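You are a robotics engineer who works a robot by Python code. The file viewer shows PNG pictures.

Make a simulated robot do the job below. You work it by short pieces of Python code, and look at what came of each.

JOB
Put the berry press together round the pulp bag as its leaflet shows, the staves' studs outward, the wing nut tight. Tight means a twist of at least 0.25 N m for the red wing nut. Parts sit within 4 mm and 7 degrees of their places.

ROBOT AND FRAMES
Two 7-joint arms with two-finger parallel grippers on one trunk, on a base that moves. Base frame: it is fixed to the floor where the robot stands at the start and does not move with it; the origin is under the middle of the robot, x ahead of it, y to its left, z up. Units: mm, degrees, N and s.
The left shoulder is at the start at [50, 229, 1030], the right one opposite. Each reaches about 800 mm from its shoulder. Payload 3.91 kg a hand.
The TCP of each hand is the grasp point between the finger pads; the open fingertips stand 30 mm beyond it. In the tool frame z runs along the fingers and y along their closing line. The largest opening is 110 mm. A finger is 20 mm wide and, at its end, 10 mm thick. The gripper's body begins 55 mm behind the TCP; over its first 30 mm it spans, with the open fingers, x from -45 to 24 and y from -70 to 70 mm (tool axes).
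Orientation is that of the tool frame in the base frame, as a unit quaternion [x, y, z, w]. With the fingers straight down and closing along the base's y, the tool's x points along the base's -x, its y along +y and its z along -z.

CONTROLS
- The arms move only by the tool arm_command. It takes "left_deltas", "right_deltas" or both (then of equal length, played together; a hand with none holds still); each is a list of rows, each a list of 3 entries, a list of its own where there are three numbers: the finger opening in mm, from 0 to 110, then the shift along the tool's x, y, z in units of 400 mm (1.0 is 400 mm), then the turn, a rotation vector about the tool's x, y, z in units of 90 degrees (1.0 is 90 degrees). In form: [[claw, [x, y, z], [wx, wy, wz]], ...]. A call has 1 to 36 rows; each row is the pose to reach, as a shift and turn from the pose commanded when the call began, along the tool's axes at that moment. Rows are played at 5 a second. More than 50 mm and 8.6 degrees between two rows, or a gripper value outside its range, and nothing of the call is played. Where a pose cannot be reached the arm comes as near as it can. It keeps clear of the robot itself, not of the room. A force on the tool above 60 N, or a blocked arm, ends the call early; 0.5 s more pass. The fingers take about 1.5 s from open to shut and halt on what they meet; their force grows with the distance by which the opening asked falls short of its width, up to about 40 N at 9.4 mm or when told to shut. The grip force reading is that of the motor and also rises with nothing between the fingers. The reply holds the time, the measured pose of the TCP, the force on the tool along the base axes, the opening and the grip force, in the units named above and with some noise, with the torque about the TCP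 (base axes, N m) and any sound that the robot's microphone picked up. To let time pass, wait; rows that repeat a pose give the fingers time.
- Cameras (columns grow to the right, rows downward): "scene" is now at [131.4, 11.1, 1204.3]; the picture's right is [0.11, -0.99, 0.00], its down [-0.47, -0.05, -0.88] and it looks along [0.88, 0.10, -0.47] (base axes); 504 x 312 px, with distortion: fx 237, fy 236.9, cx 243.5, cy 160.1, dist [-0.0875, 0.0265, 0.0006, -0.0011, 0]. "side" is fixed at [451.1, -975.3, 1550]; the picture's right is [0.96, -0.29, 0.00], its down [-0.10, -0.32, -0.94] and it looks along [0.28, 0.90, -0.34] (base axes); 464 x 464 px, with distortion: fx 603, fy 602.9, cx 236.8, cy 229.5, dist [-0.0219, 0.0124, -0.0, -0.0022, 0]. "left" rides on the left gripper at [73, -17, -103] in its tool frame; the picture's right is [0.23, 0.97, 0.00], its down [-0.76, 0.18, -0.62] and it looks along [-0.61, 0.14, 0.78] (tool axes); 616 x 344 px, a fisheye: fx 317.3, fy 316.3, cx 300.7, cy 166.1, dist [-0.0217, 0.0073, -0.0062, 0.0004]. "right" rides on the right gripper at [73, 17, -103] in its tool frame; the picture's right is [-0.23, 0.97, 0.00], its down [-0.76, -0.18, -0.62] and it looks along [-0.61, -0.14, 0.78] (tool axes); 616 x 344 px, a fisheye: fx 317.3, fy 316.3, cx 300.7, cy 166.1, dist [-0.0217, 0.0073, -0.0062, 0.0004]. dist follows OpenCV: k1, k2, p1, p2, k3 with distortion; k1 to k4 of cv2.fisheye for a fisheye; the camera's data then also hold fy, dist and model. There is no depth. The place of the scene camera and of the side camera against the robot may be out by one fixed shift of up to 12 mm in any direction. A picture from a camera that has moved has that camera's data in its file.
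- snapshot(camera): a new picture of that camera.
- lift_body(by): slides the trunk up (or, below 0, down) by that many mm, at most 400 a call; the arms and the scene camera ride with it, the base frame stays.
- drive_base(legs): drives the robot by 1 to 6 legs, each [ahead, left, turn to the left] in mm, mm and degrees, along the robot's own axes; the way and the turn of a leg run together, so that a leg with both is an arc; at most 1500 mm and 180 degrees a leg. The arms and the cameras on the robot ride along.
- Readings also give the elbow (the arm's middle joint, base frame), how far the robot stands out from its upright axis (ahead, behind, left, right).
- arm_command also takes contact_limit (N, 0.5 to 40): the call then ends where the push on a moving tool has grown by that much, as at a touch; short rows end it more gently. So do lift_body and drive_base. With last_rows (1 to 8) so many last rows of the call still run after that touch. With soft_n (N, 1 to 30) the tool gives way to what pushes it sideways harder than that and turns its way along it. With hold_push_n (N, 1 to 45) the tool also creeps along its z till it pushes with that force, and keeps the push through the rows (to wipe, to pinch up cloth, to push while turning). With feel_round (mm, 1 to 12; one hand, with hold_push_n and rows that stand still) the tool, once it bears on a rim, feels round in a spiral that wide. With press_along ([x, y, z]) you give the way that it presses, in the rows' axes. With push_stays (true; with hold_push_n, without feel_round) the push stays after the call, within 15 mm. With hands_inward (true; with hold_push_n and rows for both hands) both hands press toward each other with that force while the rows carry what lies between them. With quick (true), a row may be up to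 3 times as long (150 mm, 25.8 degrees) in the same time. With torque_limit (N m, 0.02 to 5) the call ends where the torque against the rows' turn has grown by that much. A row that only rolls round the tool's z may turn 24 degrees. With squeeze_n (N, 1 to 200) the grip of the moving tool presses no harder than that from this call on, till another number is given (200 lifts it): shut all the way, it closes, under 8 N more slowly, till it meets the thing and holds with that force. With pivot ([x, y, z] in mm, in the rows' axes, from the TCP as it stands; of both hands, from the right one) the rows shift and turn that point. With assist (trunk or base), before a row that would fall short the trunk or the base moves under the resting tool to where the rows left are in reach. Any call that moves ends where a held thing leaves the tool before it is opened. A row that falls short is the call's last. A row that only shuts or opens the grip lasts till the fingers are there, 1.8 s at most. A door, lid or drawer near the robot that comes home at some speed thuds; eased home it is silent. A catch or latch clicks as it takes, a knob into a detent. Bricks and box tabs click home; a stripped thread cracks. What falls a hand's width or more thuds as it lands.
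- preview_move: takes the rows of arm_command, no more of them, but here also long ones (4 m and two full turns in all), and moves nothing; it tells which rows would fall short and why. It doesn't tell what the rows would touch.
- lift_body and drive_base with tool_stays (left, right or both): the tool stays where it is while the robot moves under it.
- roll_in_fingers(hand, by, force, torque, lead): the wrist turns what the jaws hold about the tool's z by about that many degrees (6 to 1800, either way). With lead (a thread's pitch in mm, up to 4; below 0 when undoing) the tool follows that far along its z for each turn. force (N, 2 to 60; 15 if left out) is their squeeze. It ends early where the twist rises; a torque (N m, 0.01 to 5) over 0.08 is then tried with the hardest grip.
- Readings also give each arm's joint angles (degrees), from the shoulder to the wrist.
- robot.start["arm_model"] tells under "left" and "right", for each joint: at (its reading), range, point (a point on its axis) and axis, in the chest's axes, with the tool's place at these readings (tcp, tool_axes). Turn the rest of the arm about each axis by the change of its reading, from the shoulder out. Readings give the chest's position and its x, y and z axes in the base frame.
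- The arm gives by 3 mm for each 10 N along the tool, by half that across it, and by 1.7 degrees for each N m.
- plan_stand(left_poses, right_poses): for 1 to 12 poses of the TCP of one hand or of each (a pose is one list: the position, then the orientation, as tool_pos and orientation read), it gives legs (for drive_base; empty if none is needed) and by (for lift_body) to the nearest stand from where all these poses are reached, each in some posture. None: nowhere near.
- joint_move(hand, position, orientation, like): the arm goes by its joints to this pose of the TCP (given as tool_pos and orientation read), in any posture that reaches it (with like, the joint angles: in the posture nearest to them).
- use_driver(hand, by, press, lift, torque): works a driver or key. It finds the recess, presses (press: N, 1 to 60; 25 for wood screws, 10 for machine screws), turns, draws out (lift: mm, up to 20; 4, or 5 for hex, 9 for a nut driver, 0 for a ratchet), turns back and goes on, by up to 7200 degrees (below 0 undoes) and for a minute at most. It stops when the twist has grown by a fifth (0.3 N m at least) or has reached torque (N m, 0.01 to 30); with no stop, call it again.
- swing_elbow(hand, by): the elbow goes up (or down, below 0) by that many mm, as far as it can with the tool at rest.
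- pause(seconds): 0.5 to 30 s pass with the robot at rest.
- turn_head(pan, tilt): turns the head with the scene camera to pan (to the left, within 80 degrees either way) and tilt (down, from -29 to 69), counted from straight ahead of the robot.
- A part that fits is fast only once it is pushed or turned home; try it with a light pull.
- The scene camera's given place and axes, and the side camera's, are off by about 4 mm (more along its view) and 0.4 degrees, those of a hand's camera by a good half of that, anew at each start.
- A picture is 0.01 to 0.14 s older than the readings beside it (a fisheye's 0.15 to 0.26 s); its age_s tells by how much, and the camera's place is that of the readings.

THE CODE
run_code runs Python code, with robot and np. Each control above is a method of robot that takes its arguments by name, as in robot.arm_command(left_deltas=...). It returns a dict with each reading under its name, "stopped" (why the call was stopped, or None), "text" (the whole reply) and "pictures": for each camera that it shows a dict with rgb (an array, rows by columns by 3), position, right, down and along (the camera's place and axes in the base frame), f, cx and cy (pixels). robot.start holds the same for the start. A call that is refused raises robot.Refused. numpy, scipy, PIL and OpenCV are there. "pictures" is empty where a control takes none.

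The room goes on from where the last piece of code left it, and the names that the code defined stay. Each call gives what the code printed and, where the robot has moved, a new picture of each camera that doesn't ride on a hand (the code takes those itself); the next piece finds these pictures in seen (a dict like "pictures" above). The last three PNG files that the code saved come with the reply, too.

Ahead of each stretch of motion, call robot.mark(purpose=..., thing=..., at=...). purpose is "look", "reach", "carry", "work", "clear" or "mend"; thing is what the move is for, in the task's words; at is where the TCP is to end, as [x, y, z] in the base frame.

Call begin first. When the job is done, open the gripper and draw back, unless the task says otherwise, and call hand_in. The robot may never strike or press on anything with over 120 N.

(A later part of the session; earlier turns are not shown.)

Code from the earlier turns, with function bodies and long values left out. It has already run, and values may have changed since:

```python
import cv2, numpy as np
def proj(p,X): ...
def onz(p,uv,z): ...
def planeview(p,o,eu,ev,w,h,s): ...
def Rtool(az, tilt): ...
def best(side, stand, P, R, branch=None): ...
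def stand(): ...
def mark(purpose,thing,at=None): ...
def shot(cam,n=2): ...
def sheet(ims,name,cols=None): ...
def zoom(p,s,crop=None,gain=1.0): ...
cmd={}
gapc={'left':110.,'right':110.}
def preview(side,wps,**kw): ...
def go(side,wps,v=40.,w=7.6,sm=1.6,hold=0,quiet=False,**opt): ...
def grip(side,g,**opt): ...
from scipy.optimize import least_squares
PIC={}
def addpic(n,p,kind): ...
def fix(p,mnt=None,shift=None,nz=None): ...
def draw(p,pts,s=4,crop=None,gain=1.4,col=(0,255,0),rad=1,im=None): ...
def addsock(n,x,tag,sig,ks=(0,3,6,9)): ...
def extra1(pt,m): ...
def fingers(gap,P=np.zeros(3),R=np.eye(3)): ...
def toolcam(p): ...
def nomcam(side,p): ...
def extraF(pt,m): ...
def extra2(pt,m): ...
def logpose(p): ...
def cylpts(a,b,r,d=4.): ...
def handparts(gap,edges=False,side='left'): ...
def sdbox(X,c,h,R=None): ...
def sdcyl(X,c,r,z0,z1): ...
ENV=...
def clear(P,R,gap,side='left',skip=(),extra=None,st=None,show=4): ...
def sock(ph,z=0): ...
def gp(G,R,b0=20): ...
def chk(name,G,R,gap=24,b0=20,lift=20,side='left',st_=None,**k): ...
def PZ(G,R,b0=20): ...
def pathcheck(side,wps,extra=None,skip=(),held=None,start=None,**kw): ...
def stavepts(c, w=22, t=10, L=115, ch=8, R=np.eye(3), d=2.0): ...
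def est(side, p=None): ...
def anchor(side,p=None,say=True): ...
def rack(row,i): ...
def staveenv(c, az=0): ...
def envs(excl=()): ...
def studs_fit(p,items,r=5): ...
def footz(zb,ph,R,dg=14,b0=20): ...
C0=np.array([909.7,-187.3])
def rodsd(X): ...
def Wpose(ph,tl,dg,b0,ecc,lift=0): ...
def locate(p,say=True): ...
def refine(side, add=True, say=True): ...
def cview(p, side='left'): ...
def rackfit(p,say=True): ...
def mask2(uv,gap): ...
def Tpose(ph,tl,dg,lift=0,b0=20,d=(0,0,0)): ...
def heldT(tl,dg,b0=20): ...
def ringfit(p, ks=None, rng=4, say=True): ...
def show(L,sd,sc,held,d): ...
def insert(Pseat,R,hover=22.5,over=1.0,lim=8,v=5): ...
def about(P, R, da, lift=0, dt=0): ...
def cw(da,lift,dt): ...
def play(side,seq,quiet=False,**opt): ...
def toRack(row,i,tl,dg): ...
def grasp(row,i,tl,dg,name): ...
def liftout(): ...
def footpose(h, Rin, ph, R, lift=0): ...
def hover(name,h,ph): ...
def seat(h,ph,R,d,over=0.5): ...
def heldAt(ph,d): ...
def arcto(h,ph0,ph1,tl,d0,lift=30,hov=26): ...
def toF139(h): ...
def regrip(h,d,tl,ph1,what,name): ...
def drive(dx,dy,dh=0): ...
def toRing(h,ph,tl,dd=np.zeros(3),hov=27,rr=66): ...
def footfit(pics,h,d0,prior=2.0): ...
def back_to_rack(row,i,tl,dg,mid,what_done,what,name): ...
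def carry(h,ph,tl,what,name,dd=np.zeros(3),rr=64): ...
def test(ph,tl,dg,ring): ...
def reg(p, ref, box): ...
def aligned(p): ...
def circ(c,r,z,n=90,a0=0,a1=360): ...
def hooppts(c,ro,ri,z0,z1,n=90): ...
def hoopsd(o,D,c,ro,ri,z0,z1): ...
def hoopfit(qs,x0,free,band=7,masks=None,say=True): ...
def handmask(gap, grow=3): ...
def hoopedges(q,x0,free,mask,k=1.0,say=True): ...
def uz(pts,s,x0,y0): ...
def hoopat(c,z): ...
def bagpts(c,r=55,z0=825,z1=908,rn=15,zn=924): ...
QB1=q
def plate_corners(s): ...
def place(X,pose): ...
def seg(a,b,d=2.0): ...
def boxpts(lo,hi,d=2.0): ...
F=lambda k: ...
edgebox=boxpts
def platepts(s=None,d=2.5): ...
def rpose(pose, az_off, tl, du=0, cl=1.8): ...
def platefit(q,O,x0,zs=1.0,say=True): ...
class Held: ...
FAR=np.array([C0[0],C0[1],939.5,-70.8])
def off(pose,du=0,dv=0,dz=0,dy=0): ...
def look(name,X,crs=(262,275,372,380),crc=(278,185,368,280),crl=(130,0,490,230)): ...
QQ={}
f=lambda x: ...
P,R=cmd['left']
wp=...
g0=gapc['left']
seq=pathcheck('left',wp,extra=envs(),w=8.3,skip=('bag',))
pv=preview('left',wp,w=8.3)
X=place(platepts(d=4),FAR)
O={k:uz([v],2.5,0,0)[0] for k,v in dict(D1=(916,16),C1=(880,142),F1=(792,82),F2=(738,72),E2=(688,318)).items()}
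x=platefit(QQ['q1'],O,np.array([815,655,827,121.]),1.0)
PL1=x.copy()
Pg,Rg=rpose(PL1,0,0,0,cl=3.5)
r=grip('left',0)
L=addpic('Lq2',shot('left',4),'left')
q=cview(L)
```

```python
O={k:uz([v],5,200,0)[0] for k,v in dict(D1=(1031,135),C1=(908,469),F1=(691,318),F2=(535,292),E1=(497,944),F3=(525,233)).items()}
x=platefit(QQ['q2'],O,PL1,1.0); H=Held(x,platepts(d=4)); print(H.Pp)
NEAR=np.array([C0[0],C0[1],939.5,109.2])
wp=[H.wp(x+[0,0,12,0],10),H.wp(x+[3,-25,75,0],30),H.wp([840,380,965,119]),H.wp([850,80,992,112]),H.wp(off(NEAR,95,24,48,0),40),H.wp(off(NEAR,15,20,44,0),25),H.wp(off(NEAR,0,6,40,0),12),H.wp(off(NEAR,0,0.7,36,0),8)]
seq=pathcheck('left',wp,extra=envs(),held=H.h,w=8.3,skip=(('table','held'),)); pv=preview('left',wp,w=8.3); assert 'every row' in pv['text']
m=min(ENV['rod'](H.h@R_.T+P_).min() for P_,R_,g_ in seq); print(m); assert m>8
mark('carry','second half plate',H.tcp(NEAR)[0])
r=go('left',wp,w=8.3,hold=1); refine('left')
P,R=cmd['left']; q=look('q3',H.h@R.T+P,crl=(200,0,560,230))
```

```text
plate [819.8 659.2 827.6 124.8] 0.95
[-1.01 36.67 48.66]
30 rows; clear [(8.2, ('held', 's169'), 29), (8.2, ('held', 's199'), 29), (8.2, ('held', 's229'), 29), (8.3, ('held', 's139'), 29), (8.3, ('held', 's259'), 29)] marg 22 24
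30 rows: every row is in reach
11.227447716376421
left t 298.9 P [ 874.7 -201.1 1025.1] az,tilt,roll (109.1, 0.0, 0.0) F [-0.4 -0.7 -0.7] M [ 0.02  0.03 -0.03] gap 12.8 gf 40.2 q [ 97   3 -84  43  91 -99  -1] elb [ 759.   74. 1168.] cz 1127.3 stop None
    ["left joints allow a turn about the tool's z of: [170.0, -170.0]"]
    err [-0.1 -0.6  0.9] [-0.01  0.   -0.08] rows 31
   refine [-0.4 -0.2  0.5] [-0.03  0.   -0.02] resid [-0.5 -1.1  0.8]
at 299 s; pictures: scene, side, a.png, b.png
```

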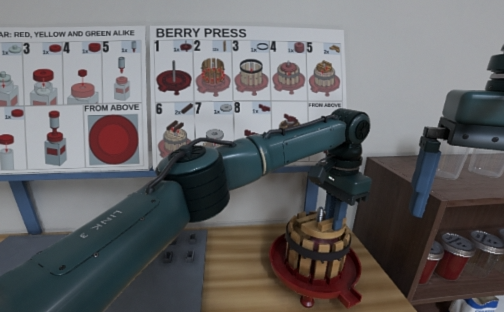

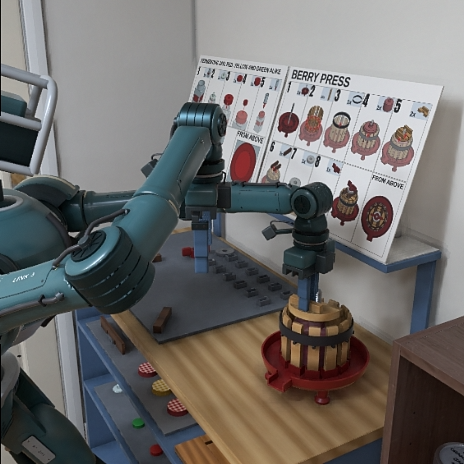

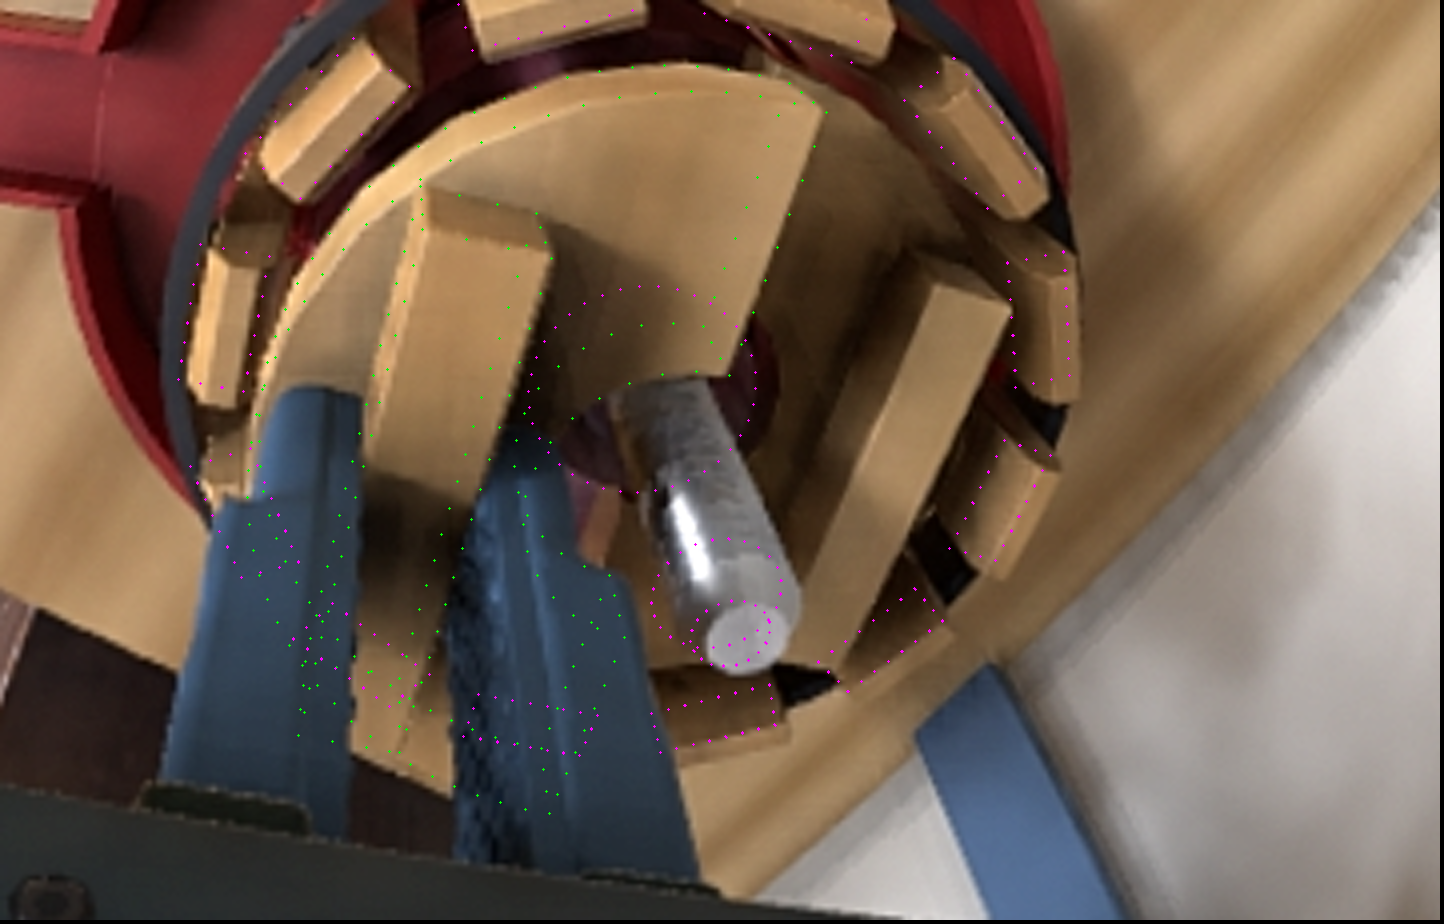

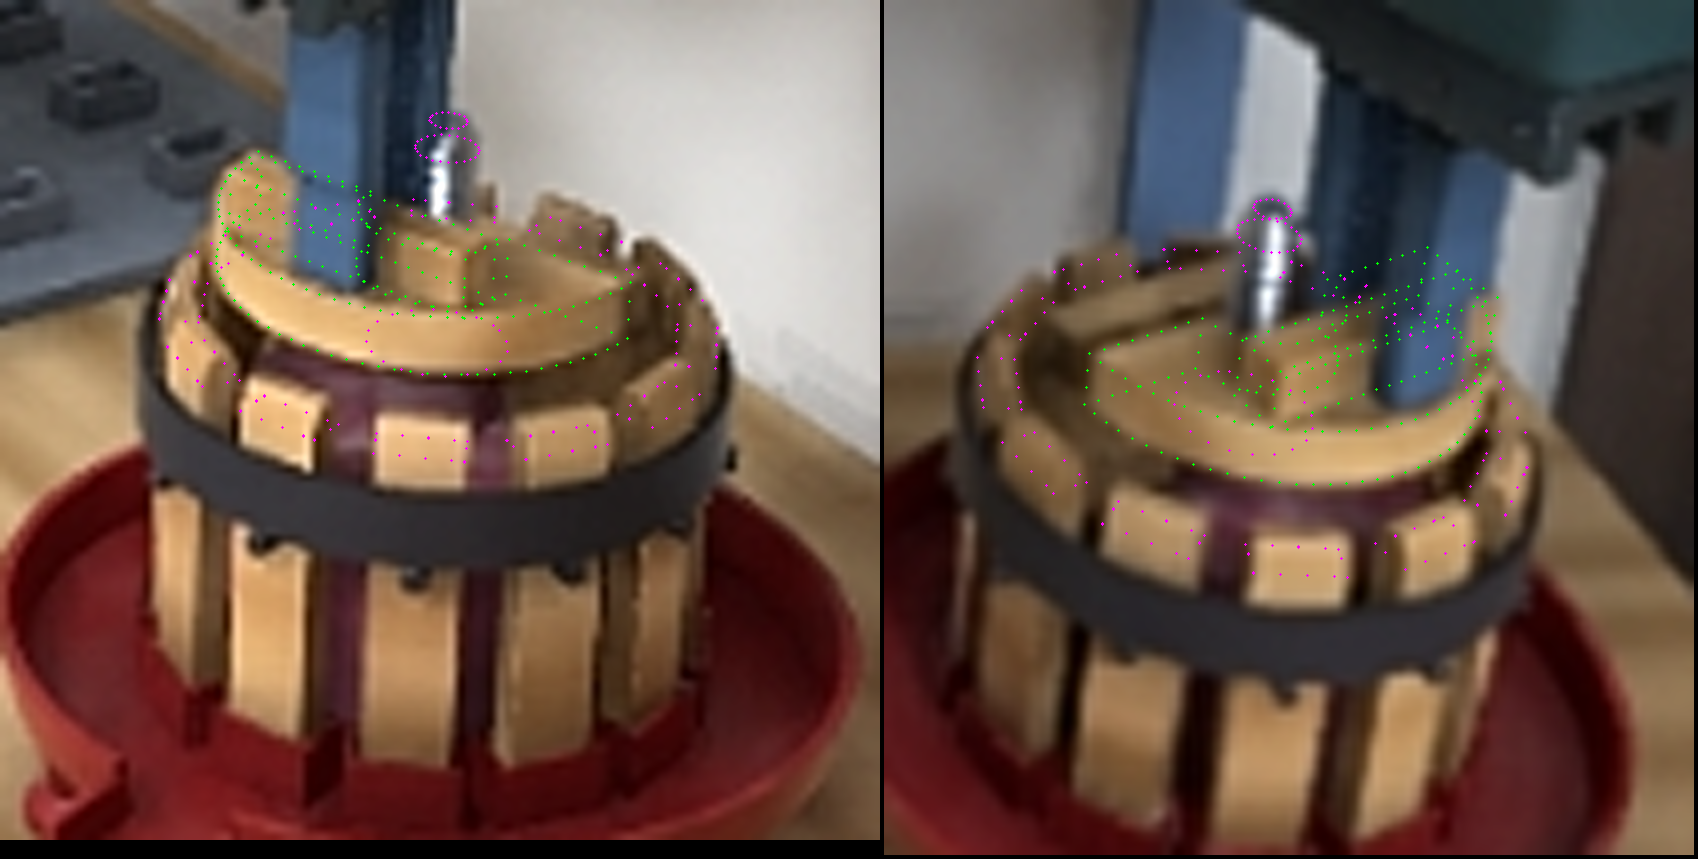

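```python
q=QQ['q3']
O={k:uz([v],4,200,0)[0] for k,v in dict(E1=(935,284),E2=(1010,310),E0=(912,248),F2=(838,670)).items()}
xf=platefit(q,O,FAR,1.0)
print('rod tip',onz(q,uz([(746,639)],4,200,0),1017).round(1),onz(q,uz([(746,639)],4,200,0),1016).round(1))
P,R=cmd['left']; Rp=R@H.Rp.T; now=np.r_[P-Rp@H.Pp,np.degrees(np.arctan2(Rp[1,0],Rp[0,0]))]; print(now)
im=draw(q,place(platepts(d=3),xf),7,(320,0,480,180),1.8); sheet([im],'a.png')
```

```text
plate [ 911.8 -187.   938.1  -70.3] 1.02
rod tip [[ 911.7 -186.8 1017. ]] [[ 912.4 -187.2 1016. ]]
[ 908.66 -187.73  976.    109.18]
at 299 s; pictures: a.png
```

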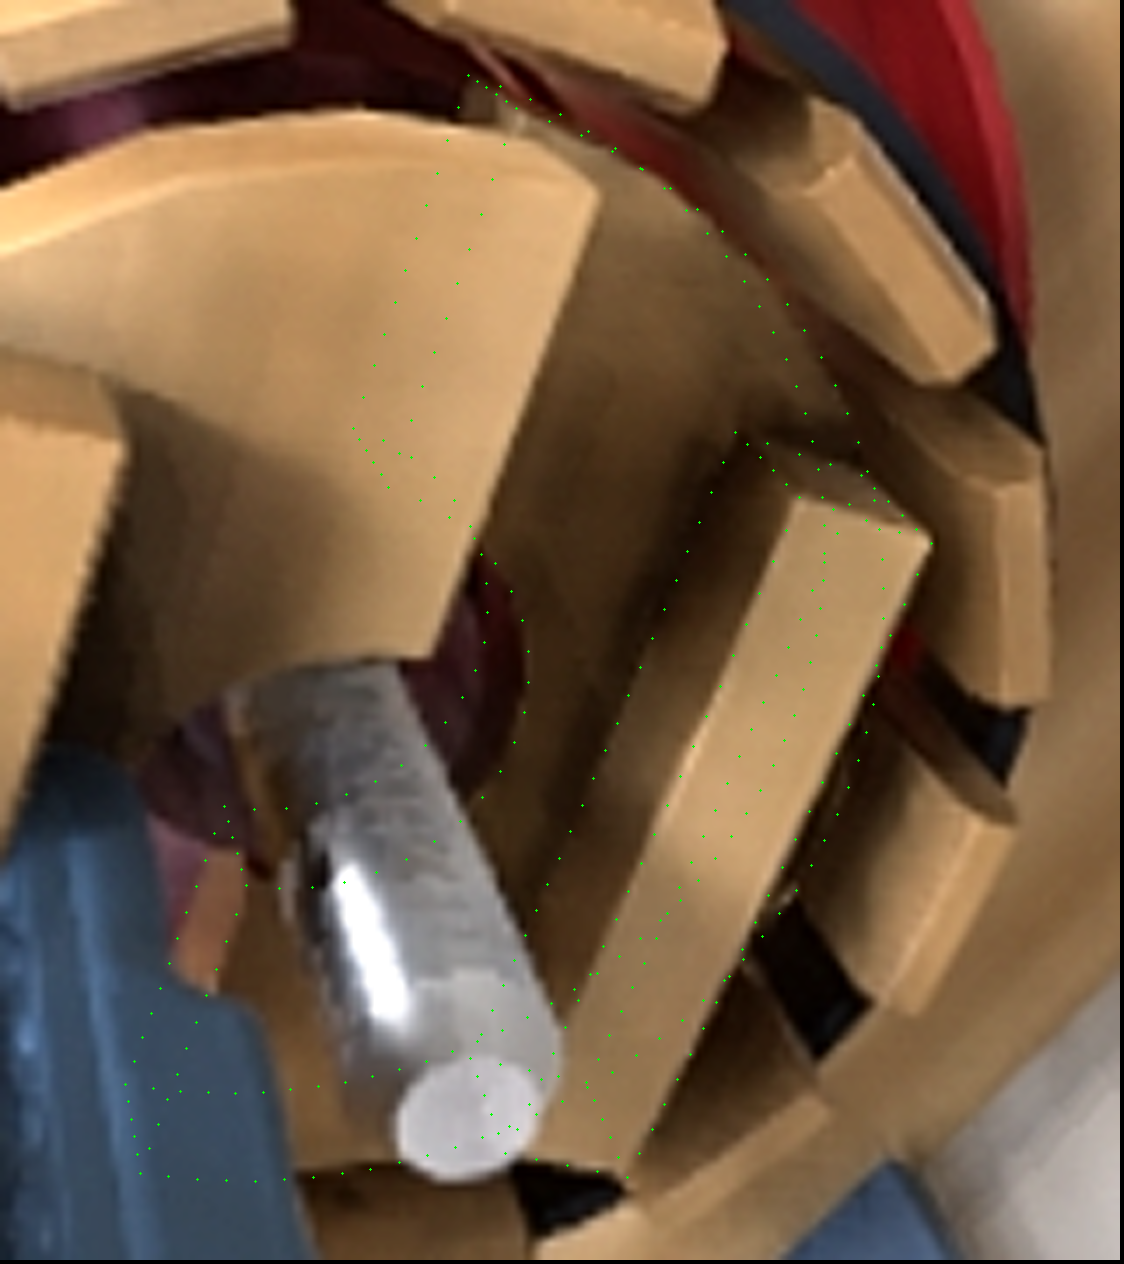

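```python
NT=np.array([910.5,-187.1,939.5,109.4])
wp=[H.wp(off(NT,0,0,31,0),4),H.wp(off(NT,0,0,-2.5,0),5)]
r=go('left',wp,sm=0.8,contact_limit=5)
P,R=cmd['left']; q=look('q4',H.h@R.T+P,crl=(200,0,560,230))
```

```text
left t 301.0 P [ 877.8 -199.9  986. ] az,tilt,roll (109.1, 0.0, 0.0) F [ 0.8 -1.8  2.6] M [0.12 0.06 0.03] gap 12.8 gf 39.9 q [ 95   4 -88  45  92 -95   0] elb [ 761.   76. 1152.] cz 1123.6 stop None
    ["left joints allow a turn about the tool's z of: [170.0, -170.0]"]
    err [1.6 0.3 0.3] [-0.01  0.   -0.28] rows 9
at 301 s; pictures: scene, side, a.png, b.png
```

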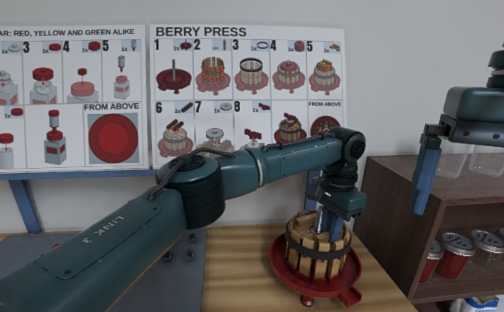

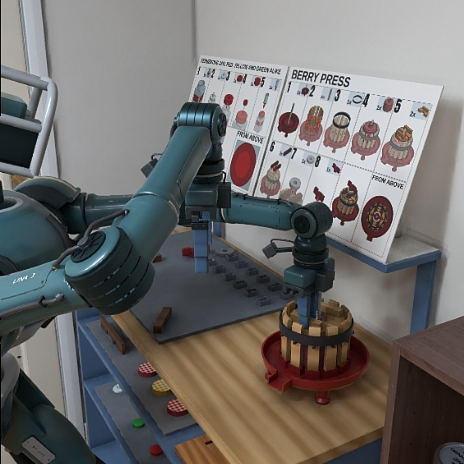

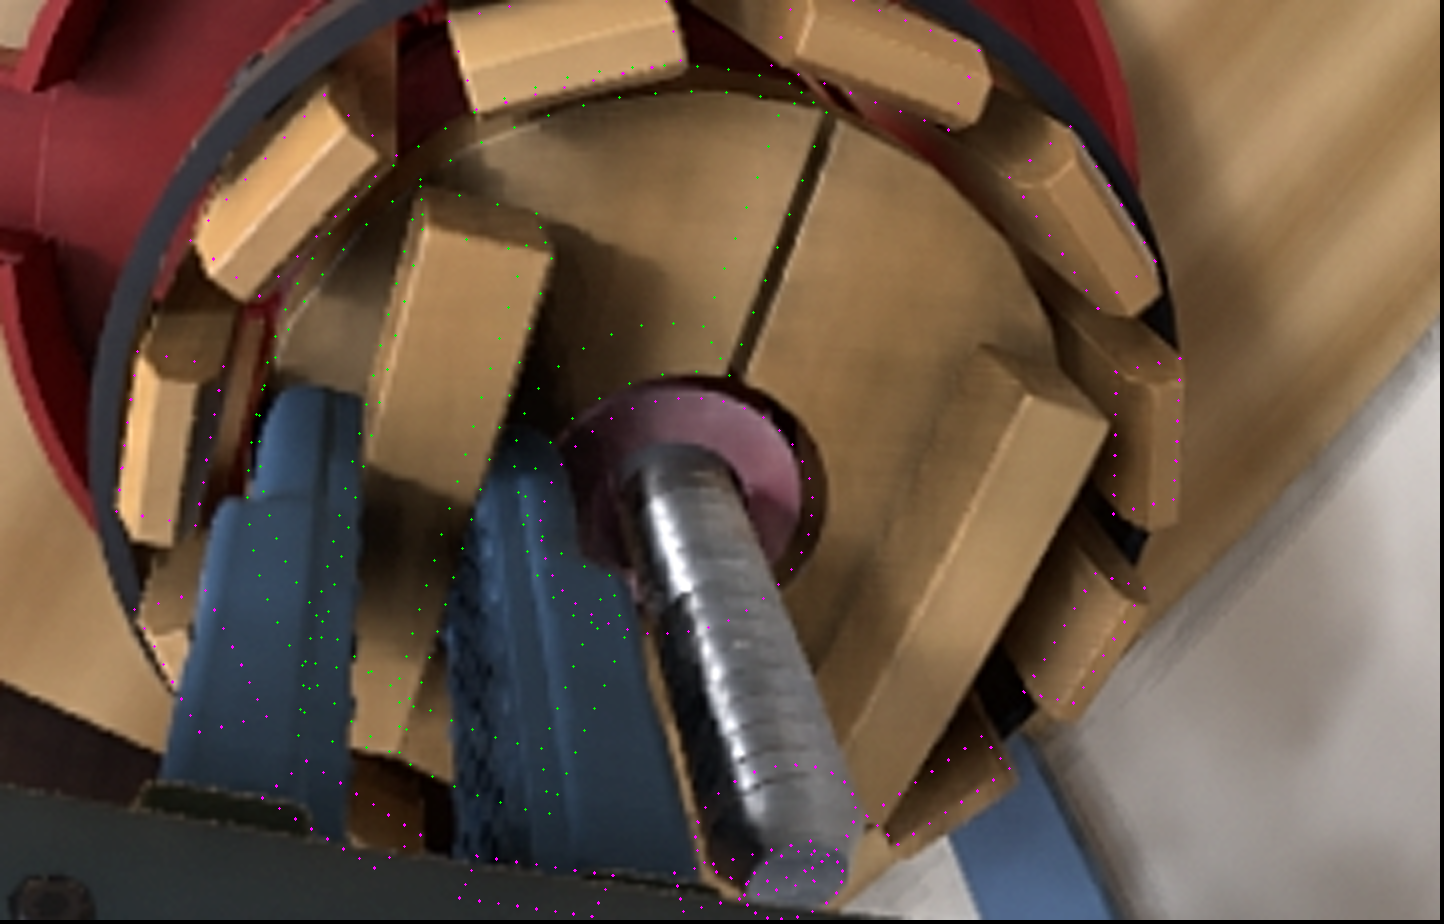

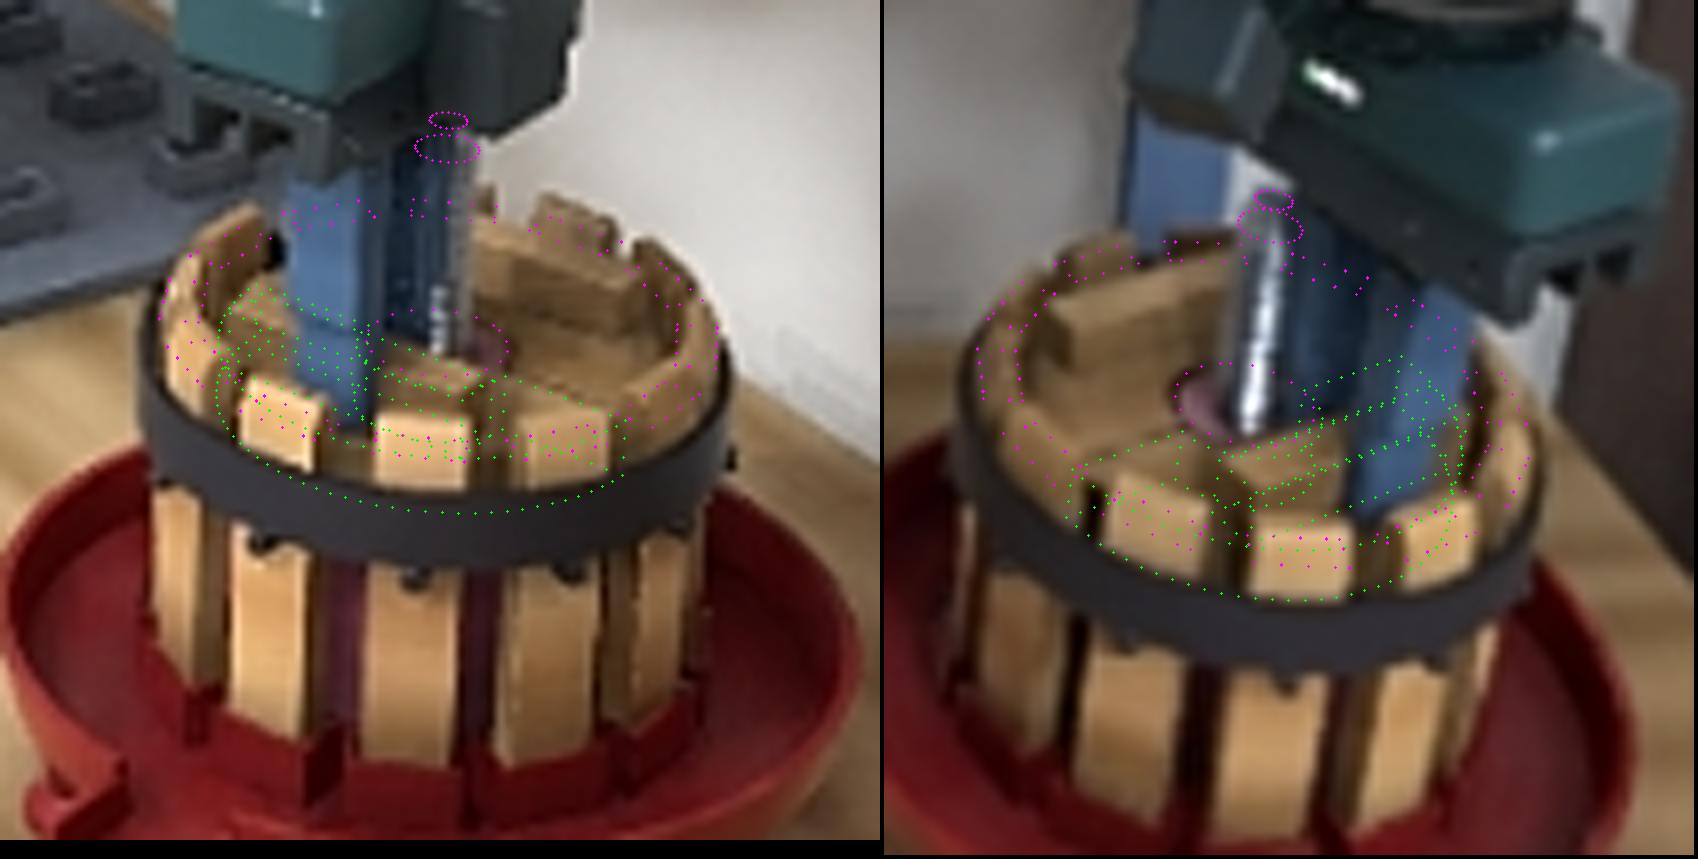

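```python
a=np.radians(17.8); ev=np.array([-np.sin(a),0,-np.cos(a)]); eu=np.array([0,-1.,0]); O0=np.array([993,0,1090.])
def leaf(p,ey0,s0,w,h,s): return planeview(p,O0+[0,ey0,0]-ev*s0,eu,ev,w,h,s)
ims=[leaf(fix(PIC[k]),-175,165,120,150,6) for k in ('L2','scq1','sdq1')]
print([i.shape for i in ims]); sheet([np.clip(i[:,:650]*1.3,0,255).astype(np.uint8) for i in ims],'a.png')
vis=[]
for k in PIC:
    if k[0] in 'LR':
        p=fix(PIC[k]); Xc=O0+[0,-235,0]-ev*80; uv=proj(p,Xc[None])[0]
        if (Xc-p['position'])@p['along']>0 and 0<uv[0]<616 and 0<uv[1]<344: vis.append((k,uv.round(),np.linalg.norm(Xc-p['position']).round()))
print(vis)
```

```text
[(900, 720, 3), (900, 720, 3), (900, 720, 3)]
[('L1', array([198., 324.]), np.float64(466.0)), ('R1', array([537., 294.]), np.float64(468.0)), ('L2', array([513., 203.]), np.float64(318.0)), ('Rk', array([536., 293.]), np.float64(467.0)), ('Lb3', array([453., 284.]), np.float64(198.0))]
at 301 s; pictures: a.png
```

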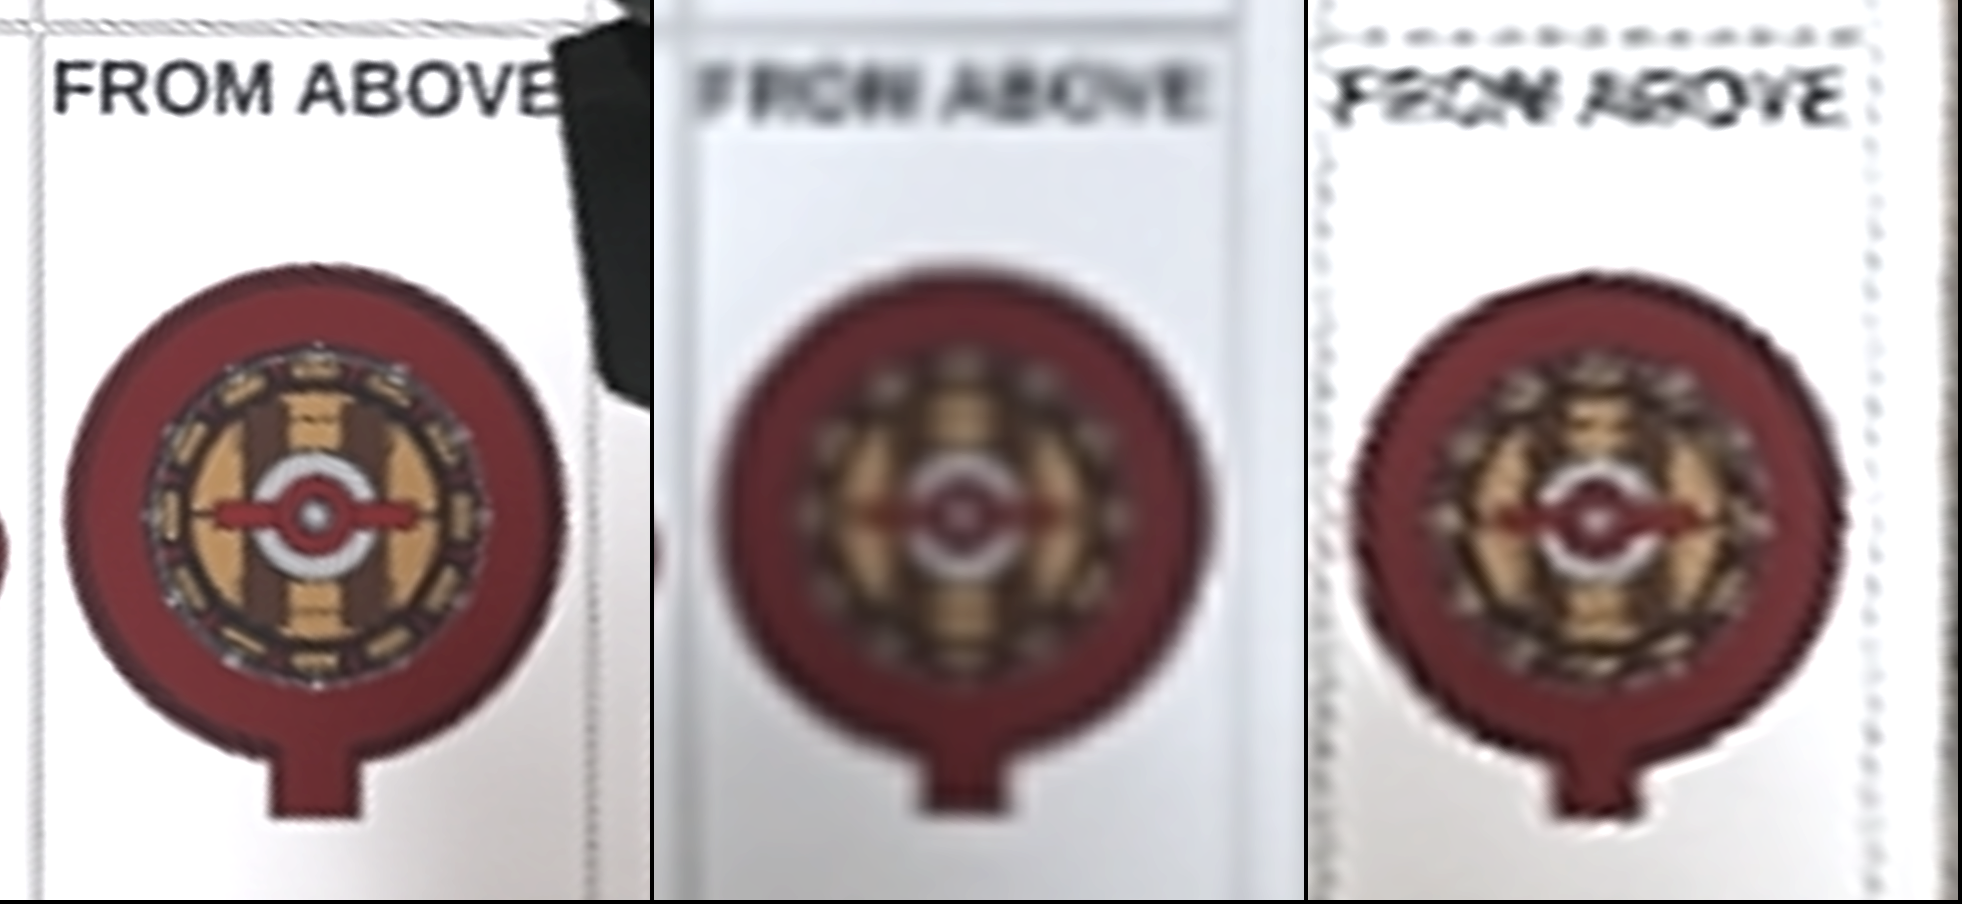

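```python
q=QQ['q1']
def blockc(s):
    L,w,hh_=s; return {k+str(i):(sx*L/2,sy*w/2,hh_*i) for k,sx,sy in (('a',-1,-1),('b',-1,1),('c',1,1),('d',1,-1)) for i in (0,1)}
OB1={k:uz([(v[0]-1114,v[1])],8,90,0)[0] for k,v in dict(b1=(1170,597),a1=(1270,708),d1=(1803,146),c1=(1688,24),d0=(1860,112)).items()}
OB2={k:uz([(v[0]-879,v[1])],7,175,115)[0] for k,v in dict(a1=(955,248),b1=(1055,160),b0=(1090,70),c0=(1648,545),c1=(1648,657)).items()}
def f(x):
    c=blockc(x[6:9]); return np.r_[(proj(QB1,place([c[k] for k in OB1],[x[0],x[1],827,x[2]]))-np.array(list(OB1.values()))).ravel(),(proj(q,place([c[k] for k in OB2],[x[3],x[4],827.3,x[5]]))-np.array(list(OB2.values()))).ravel()]
r=least_squares(f,[714,162,52,827,542,0,100,19,19]); print(r.x.round(1),r.fun.round(1))
BK1=np.array([*r.x[:2],827,r.x[2]]); BK2=np.array([*r.x[3:5],827.3,r.x[5]]); BS=r.x[6:9]
def bpose(pose,du,tl,cl=4):
    # grip du from the block's middle along its x; camera and lean toward the gripped end
    G=place([[du,0,cl+10*np.sin(np.radians(abs(tl)))]],pose)[0]; R=Rtool(pose[3]+(0 if du>0 else 180),tl); return gp(G,R,30),R
for du,tl in ((24,0),(24,15),(20,25),(18,35),(-24,0)):
    P,R=bpose(BK1,du,tl); print(du,tl,best('left',stand(),P,R,branch=-1))
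for tl,du in ((0,-24),(15,-22),(25,-20),(35,-18)):
  for sv in (-22,22):
    P,R=bpose(off([*C0[:2],971,19.2],0,sv),du,tl); print(tl,sv,clear(P,R,25,extra=envs(),show=2),int(best('left',stand(),P,R,branch=-1)[0]))
```

```text
[715.3 162.4  51.8 822.8 538.   -4.3  99.4  18.7  19.7] [ 0.4  0.2  0.1 -0.6 -0.5  0.4 -0.  -0.1  0.2 -0.1 -0.3  0.2 -0.5 -0.1  0.5 -0.3  0.5  0.7 -0.2 -0.3]
24 0 (np.float64(5.933749377879849), array([  -2.25,   61.03,   -4.15,  138.07,   65.3 , -106.96,  -53.29]), array([637.31, 455.97, 971.5 ]))
24 15 (np.float64(12.364222188545796), array([-14.24,  60.02,  12.09, 131.64,  79.08, -99.6 , -63.88]), array([609.48, 472.25, 972.18]))
20 25 (np.float64(17.309382246189898), array([-18.44,  58.71,  17.28, 126.69,  87.77, -96.52, -70.16]), array([596.97, 476.46, 969.64]))
18 35 (np.float64(23.104983381135412), array([-23.51,  61.21,  19.68, 120.9 ,  98.46, -90.66, -77.18]), array([592.88, 486.83, 984.59]))
-24 0 (np.float64(2.456169533073137), array([   9.49,   55.79,  -18.91,  141.54,   62.49, -111.53,  136.77]), array([658.06, 423.38, 949.51]))
0 -22 [(5.1, 'fing', 'rod'), (8.3, 'fing', 's259')] 16
0 22 [(5.1, 'fing', 'rod'), (8.3, 'fing', 's139')] 29
15 -22 [(4.4, 'fing', 'rod'), (9.0, 'fing', 's259')] 20
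15 22 [(4.4, 'fing', 'rod'), (9.0, 'fing', 's139')] 29
25 -22 [(2.9, 'fing', 'rod'), (9.9, 'fing', 's259')] 20
25 22 [(2.9, 'fing', 'rod'), (9.9, 'fing', 's139')] 27
35 -22 [(1.8, 'fing', 'rod'), (10.9, 'fing', 's259')] 19
35 22 [(1.8, 'fing', 'rod'), (10.9, 'fing', 's139')] 25
at 301 s; pictures: none, as the robot has not moved
```

```python
P,R=cmd['left']; Pg,Rg=bpose(BK1,26,20)
wp=[(P+[-0.5,0,18],R,20,12),(P+[-8,10,38],R,24,25),([820,-70,1015],Rtool(90,7),32),([755,120,975],Rtool(60,18),34),(Pg-55*Rg[:,2],Rg,34,25)]
g0=gapc['left']; gapc['left']=19.5
seq=pathcheck('left',wp,extra=envs(),w=8.3,skip=('bag',)); pv=preview('left',wp,w=8.3); gapc['left']=g0
assert 'every row' in pv['text']
mark('clear','second half plate',wp[1][0]); r=grip('left',19.5,quiet=True)
mark('reach','first block',Pg)
r=go('left',wp,w=8.3,hold=1); refine('left'); assert not r['stopped']
L=addpic('Lk1',shot('left',4),'left'); q=cview(L); QQ['k1']=q; addpic('sck1',shot('scene',4),'scene'); addpic('sdk1',shot('side',4),'side')
def blockpts(d=3): return edgebox((-BS[0]/2,-BS[1]/2,0),(BS[0]/2,BS[1]/2,BS[2]),d)
sheet([draw(q,place(blockpts(),BK1),2.5,None,1.6)],'a.png')
X=np.concatenate([place(platepts(d=4),FAR),place(platepts(d=4),NEAR)])
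sheet([draw(fix(PIC['sdk1']),X,8,(262,275,372,380),1.4),draw(fix(PIC['sck1']),X,9,(278,185,368,280),1.4)],'b.png')
```

```text
17 rows; clear [(2.2, ('fing', 'rod'), 0), (4.1, ('fing', 's199'), 1), (9.4, ('fing', 's229'), 0), (10.9, ('fing', 's169'), 1), (15.4, ('fing', 'hoop'), 0)] marg 14 15
17 rows: every row is in reach
left t 305.6 P [749.2 205.1 913.9] az,tilt,roll (51.7, 19.8, 0.1) F [-0.7 -0.4  0.2] M [0.   0.   0.01] gap 34.0 gf 0.1 q [ 75  98 -83 129 105 -75 -71] elb [ 629.  505. 1130.] cz 1123.7 stop None
    ["left joints allow a turn about the tool's z of: [100.0, -240.0]"]
    err [-0.2 -0.6 -0.4] [ 0.04 -0.21 -0.13] rows 18
   refine [-0.2 -0.   0. ] [-0.   -0.02 -0.01] resid [-0.9 -0.3  0.3]
at 306 s; pictures: scene, side, a.png, b.png
```

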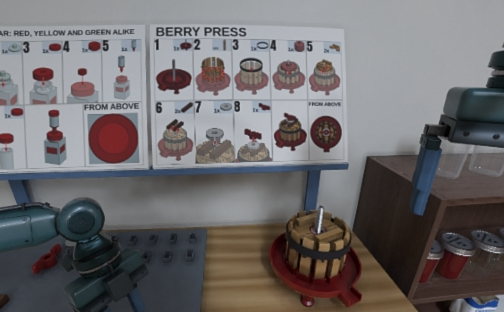

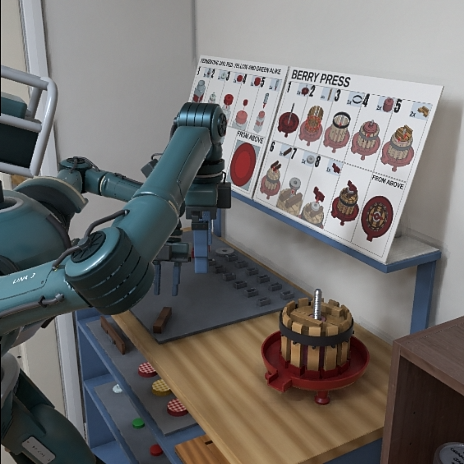

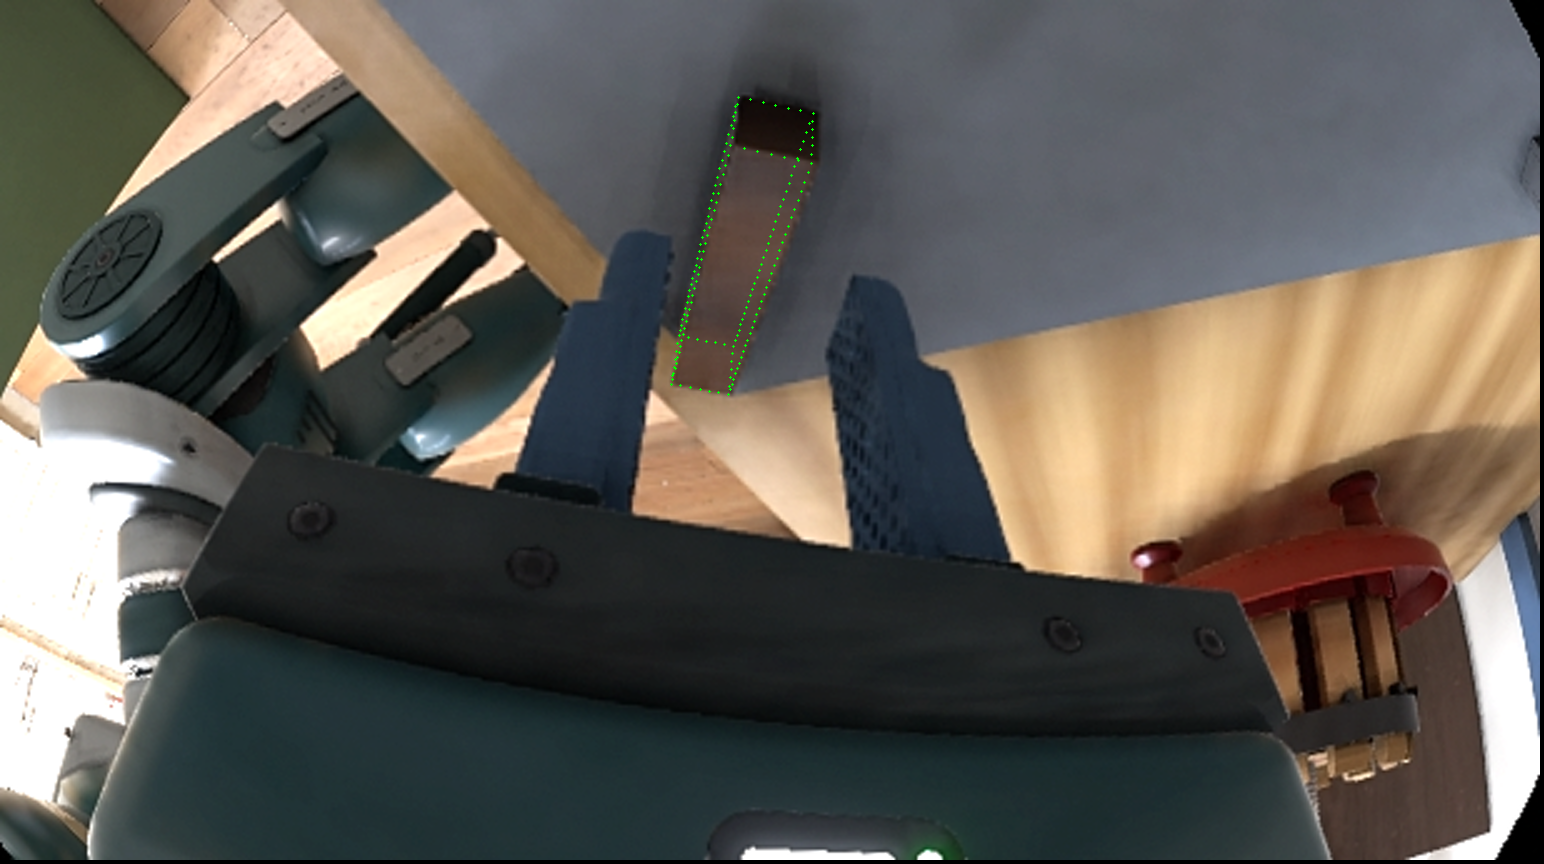

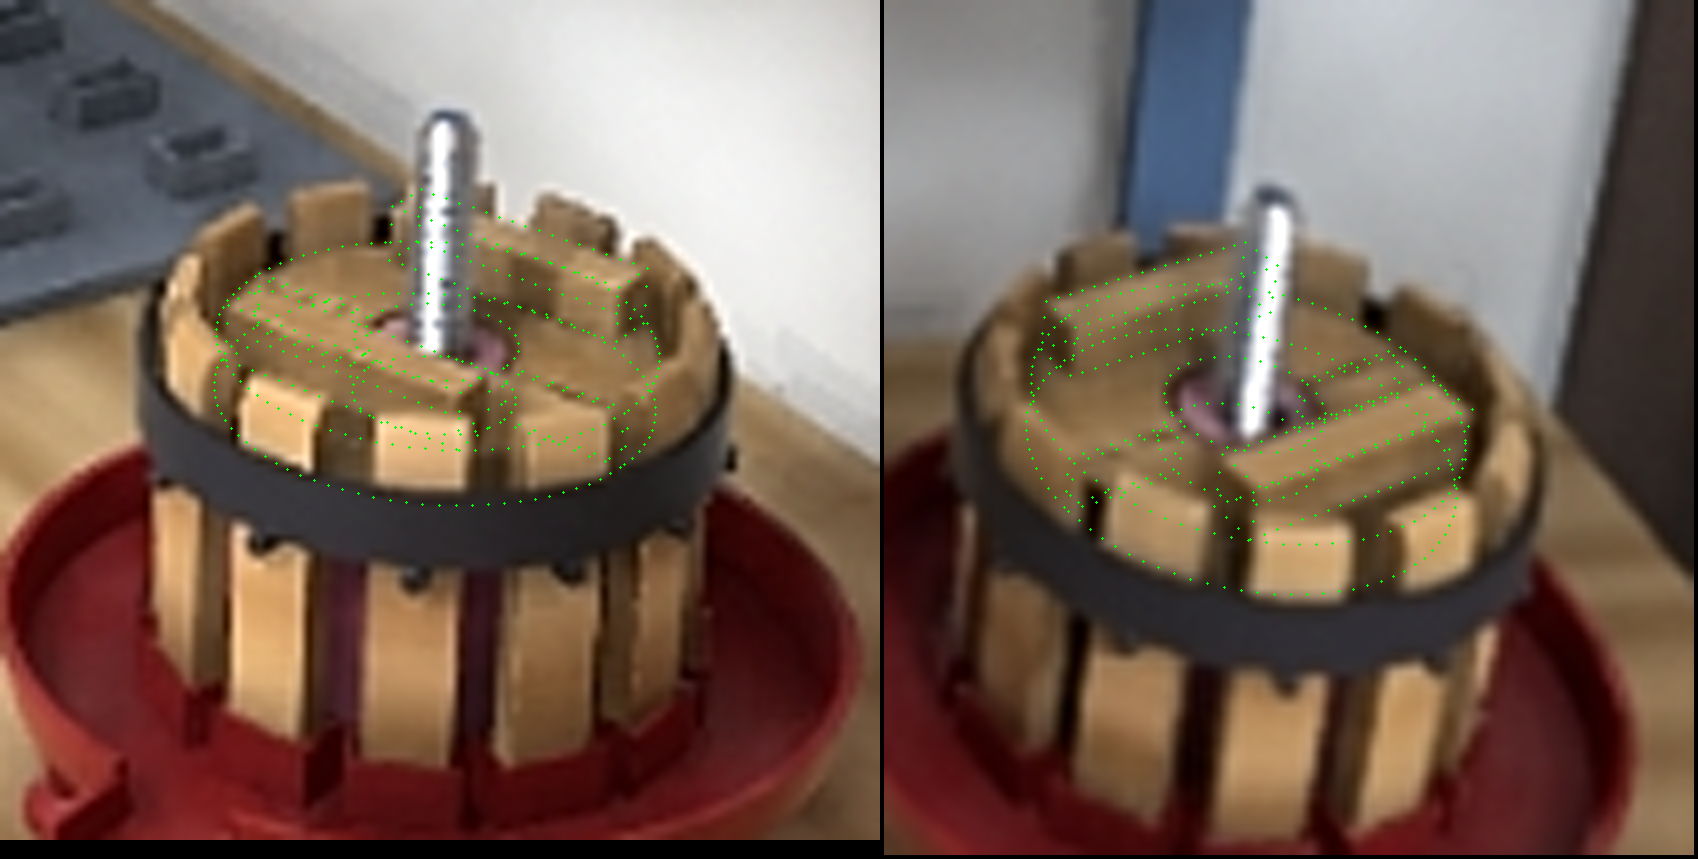

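```python
BK1[:2]+=[0.4,-0.5]; Pg,Rg=bpose(BK1,27,20)
r=go('left',[(Pg-22*Rg[:,2],Rg,32,22),(Pg,Rg,30,10)],hold=1); refine('left')
r=grip('left',0)
L=addpic('Lk2',shot('left',4),'left'); q=cview(L); QQ['k2']=q
sheet([draw(q,place(blockpts(),BK1),5,(220,0,400,220),2.2)],'a.png')
```

```text
left t 307.6 P [740.6 191.8 862. ] az,tilt,roll (51.8, 19.7, 0.2) F [-0.4 -1.6 -0.4] M [-0.    0.03  0.01] gap 30.4 gf 0.0 q [ 69  94 -88 128  98 -66 -68] elb [ 646.  495. 1125.] cz 1123.7 stop None
    ["left joints allow a turn about the tool's z of: [100.0, -240.0]"]
    err [ 1.9  0.6 -0.6] [ 0.09 -0.29  0.04] rows 7
   refine [ 0.2  0.1 -0.1] [ 0.01 -0.04  0.01] resid [ 1.1  0.5 -0.1]
left t 308.4 P [740.7 191.8 862.1] az,tilt,roll (51.8, 19.7, 0.2) F [0.2 0.2 0.1] M [-0.01  0.01 -0.01] gap 18.7 gf 40.1 q [ 69  94 -88 128  98 -66 -68] elb [ 646.  495. 1125.] cz 1123.7 stop None
    ["left joints allow a turn about the tool's z of: [100.0, -240.0]"]
at 308 s; pictures: scene, side, a.png
```

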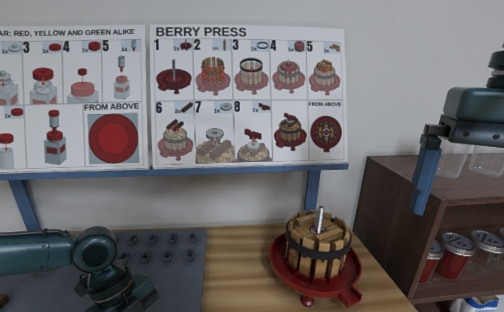

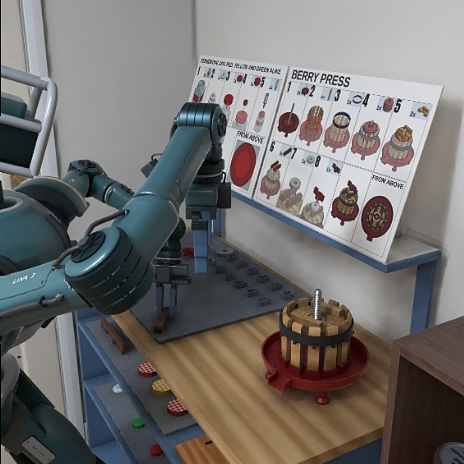

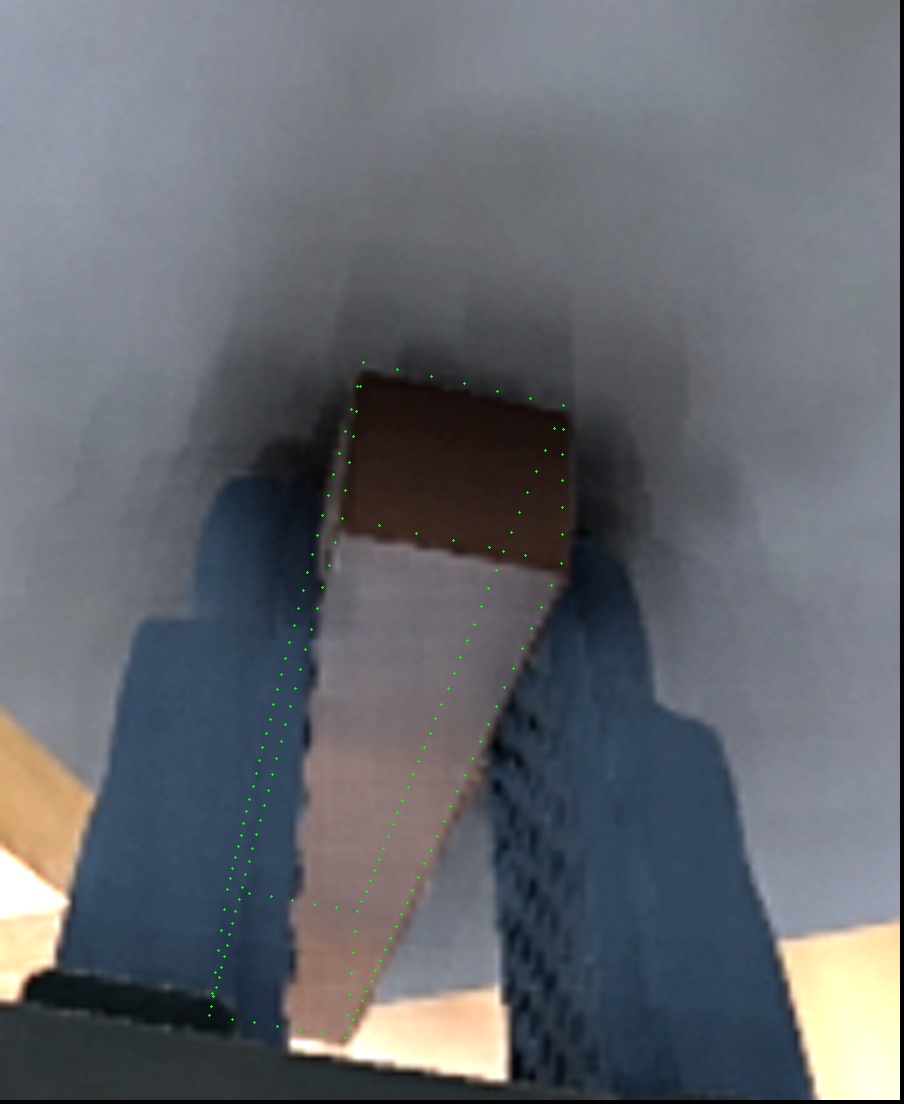

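```python
BS=np.array([100,20,20.])
def blockfit(q,O,x0,zs=1.5):
    c=blockc(BS); f=lambda x:np.r_[((proj(q,place([c[k] for k in O],x))-np.array(list(O.values())))/0.6).ravel(),(x[2]-x0[2])/zs]
    r=least_squares(f,x0,loss='soft_l1'); print('block',r.x.round(1),np.abs(r.fun).mean().round(2)); return r.x
x=blockfit(QQ['k2'],{k:uz([v],5,220,0)[0] for k,v in dict(c0=(360,368),d0=(572,413),c1=(338,533),d1=(572,576),a1=(350,1045)).items()},BK1)
H=Held(x,blockpts(4)); print(H.Pp)
BR=off([*C0[:2],971,199.2],0,22)   # 289-degree side
print(BR)
wp=[H.wp(x+[0,0,12,0],10),H.wp(x+[12,-15,75,12],30),H.wp([765,20,975,115]),H.wp([790,-150,995,170]),H.wp(off(BR,70,11,22,0),35),H.wp(off(BR,8,8,14,0),20),H.wp(off(BR,0,0.5,7,0),8)]
seq=pathcheck('left',wp,extra=envs(),held=H.h,w=8.3,skip=(('table','held'),)); pv=preview('left',wp,w=8.3)
print([ENV['rod'](H.h@R_.T+P_).min().round(1) for P_,R_,g_ in seq[-9:]])
print(min(np.linalg.norm(P_-190*R_[:,2]-cmd['right'][0]) for P_,R_,g_ in seq), cmd['right'][0])
```

```text
block [715.4 160.8 827.2  51.7] 0.35
[38.52  0.36 35.32]
[ 916.94 -208.08  971.    199.2 ]
27 rows; clear [(4.7, ('held', 'rod'), 26), (9.0, ('fing', 'table'), 0), (10.0, ('held', 's229'), 26), (10.0, ('held', 's349'), 26), (12.9, ('fing', 'rod'), 26)] marg -90 19
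27 rows: left hand would fall short: row 18, 19, 20, 21, 22, 23, 24, 25, 26, 27 (row 18: the arm would meet the other arm; short by 9.0 mm and 2.0 degrees; another posture of the arm reaches the last pose; with assist the robot looks for a place from which the rows are in reach)
[np.float64(34.5), np.float64(20.5), np.float64(17.0), np.float64(15.0), np.float64(13.4), np.float64(12.3), np.float64(9.6), np.float64(5.9), np.float64(4.7)]
91.18998251642289 [ 632.47 -228.87 1193.1 ]
at 308 s; pictures: scene, side
```

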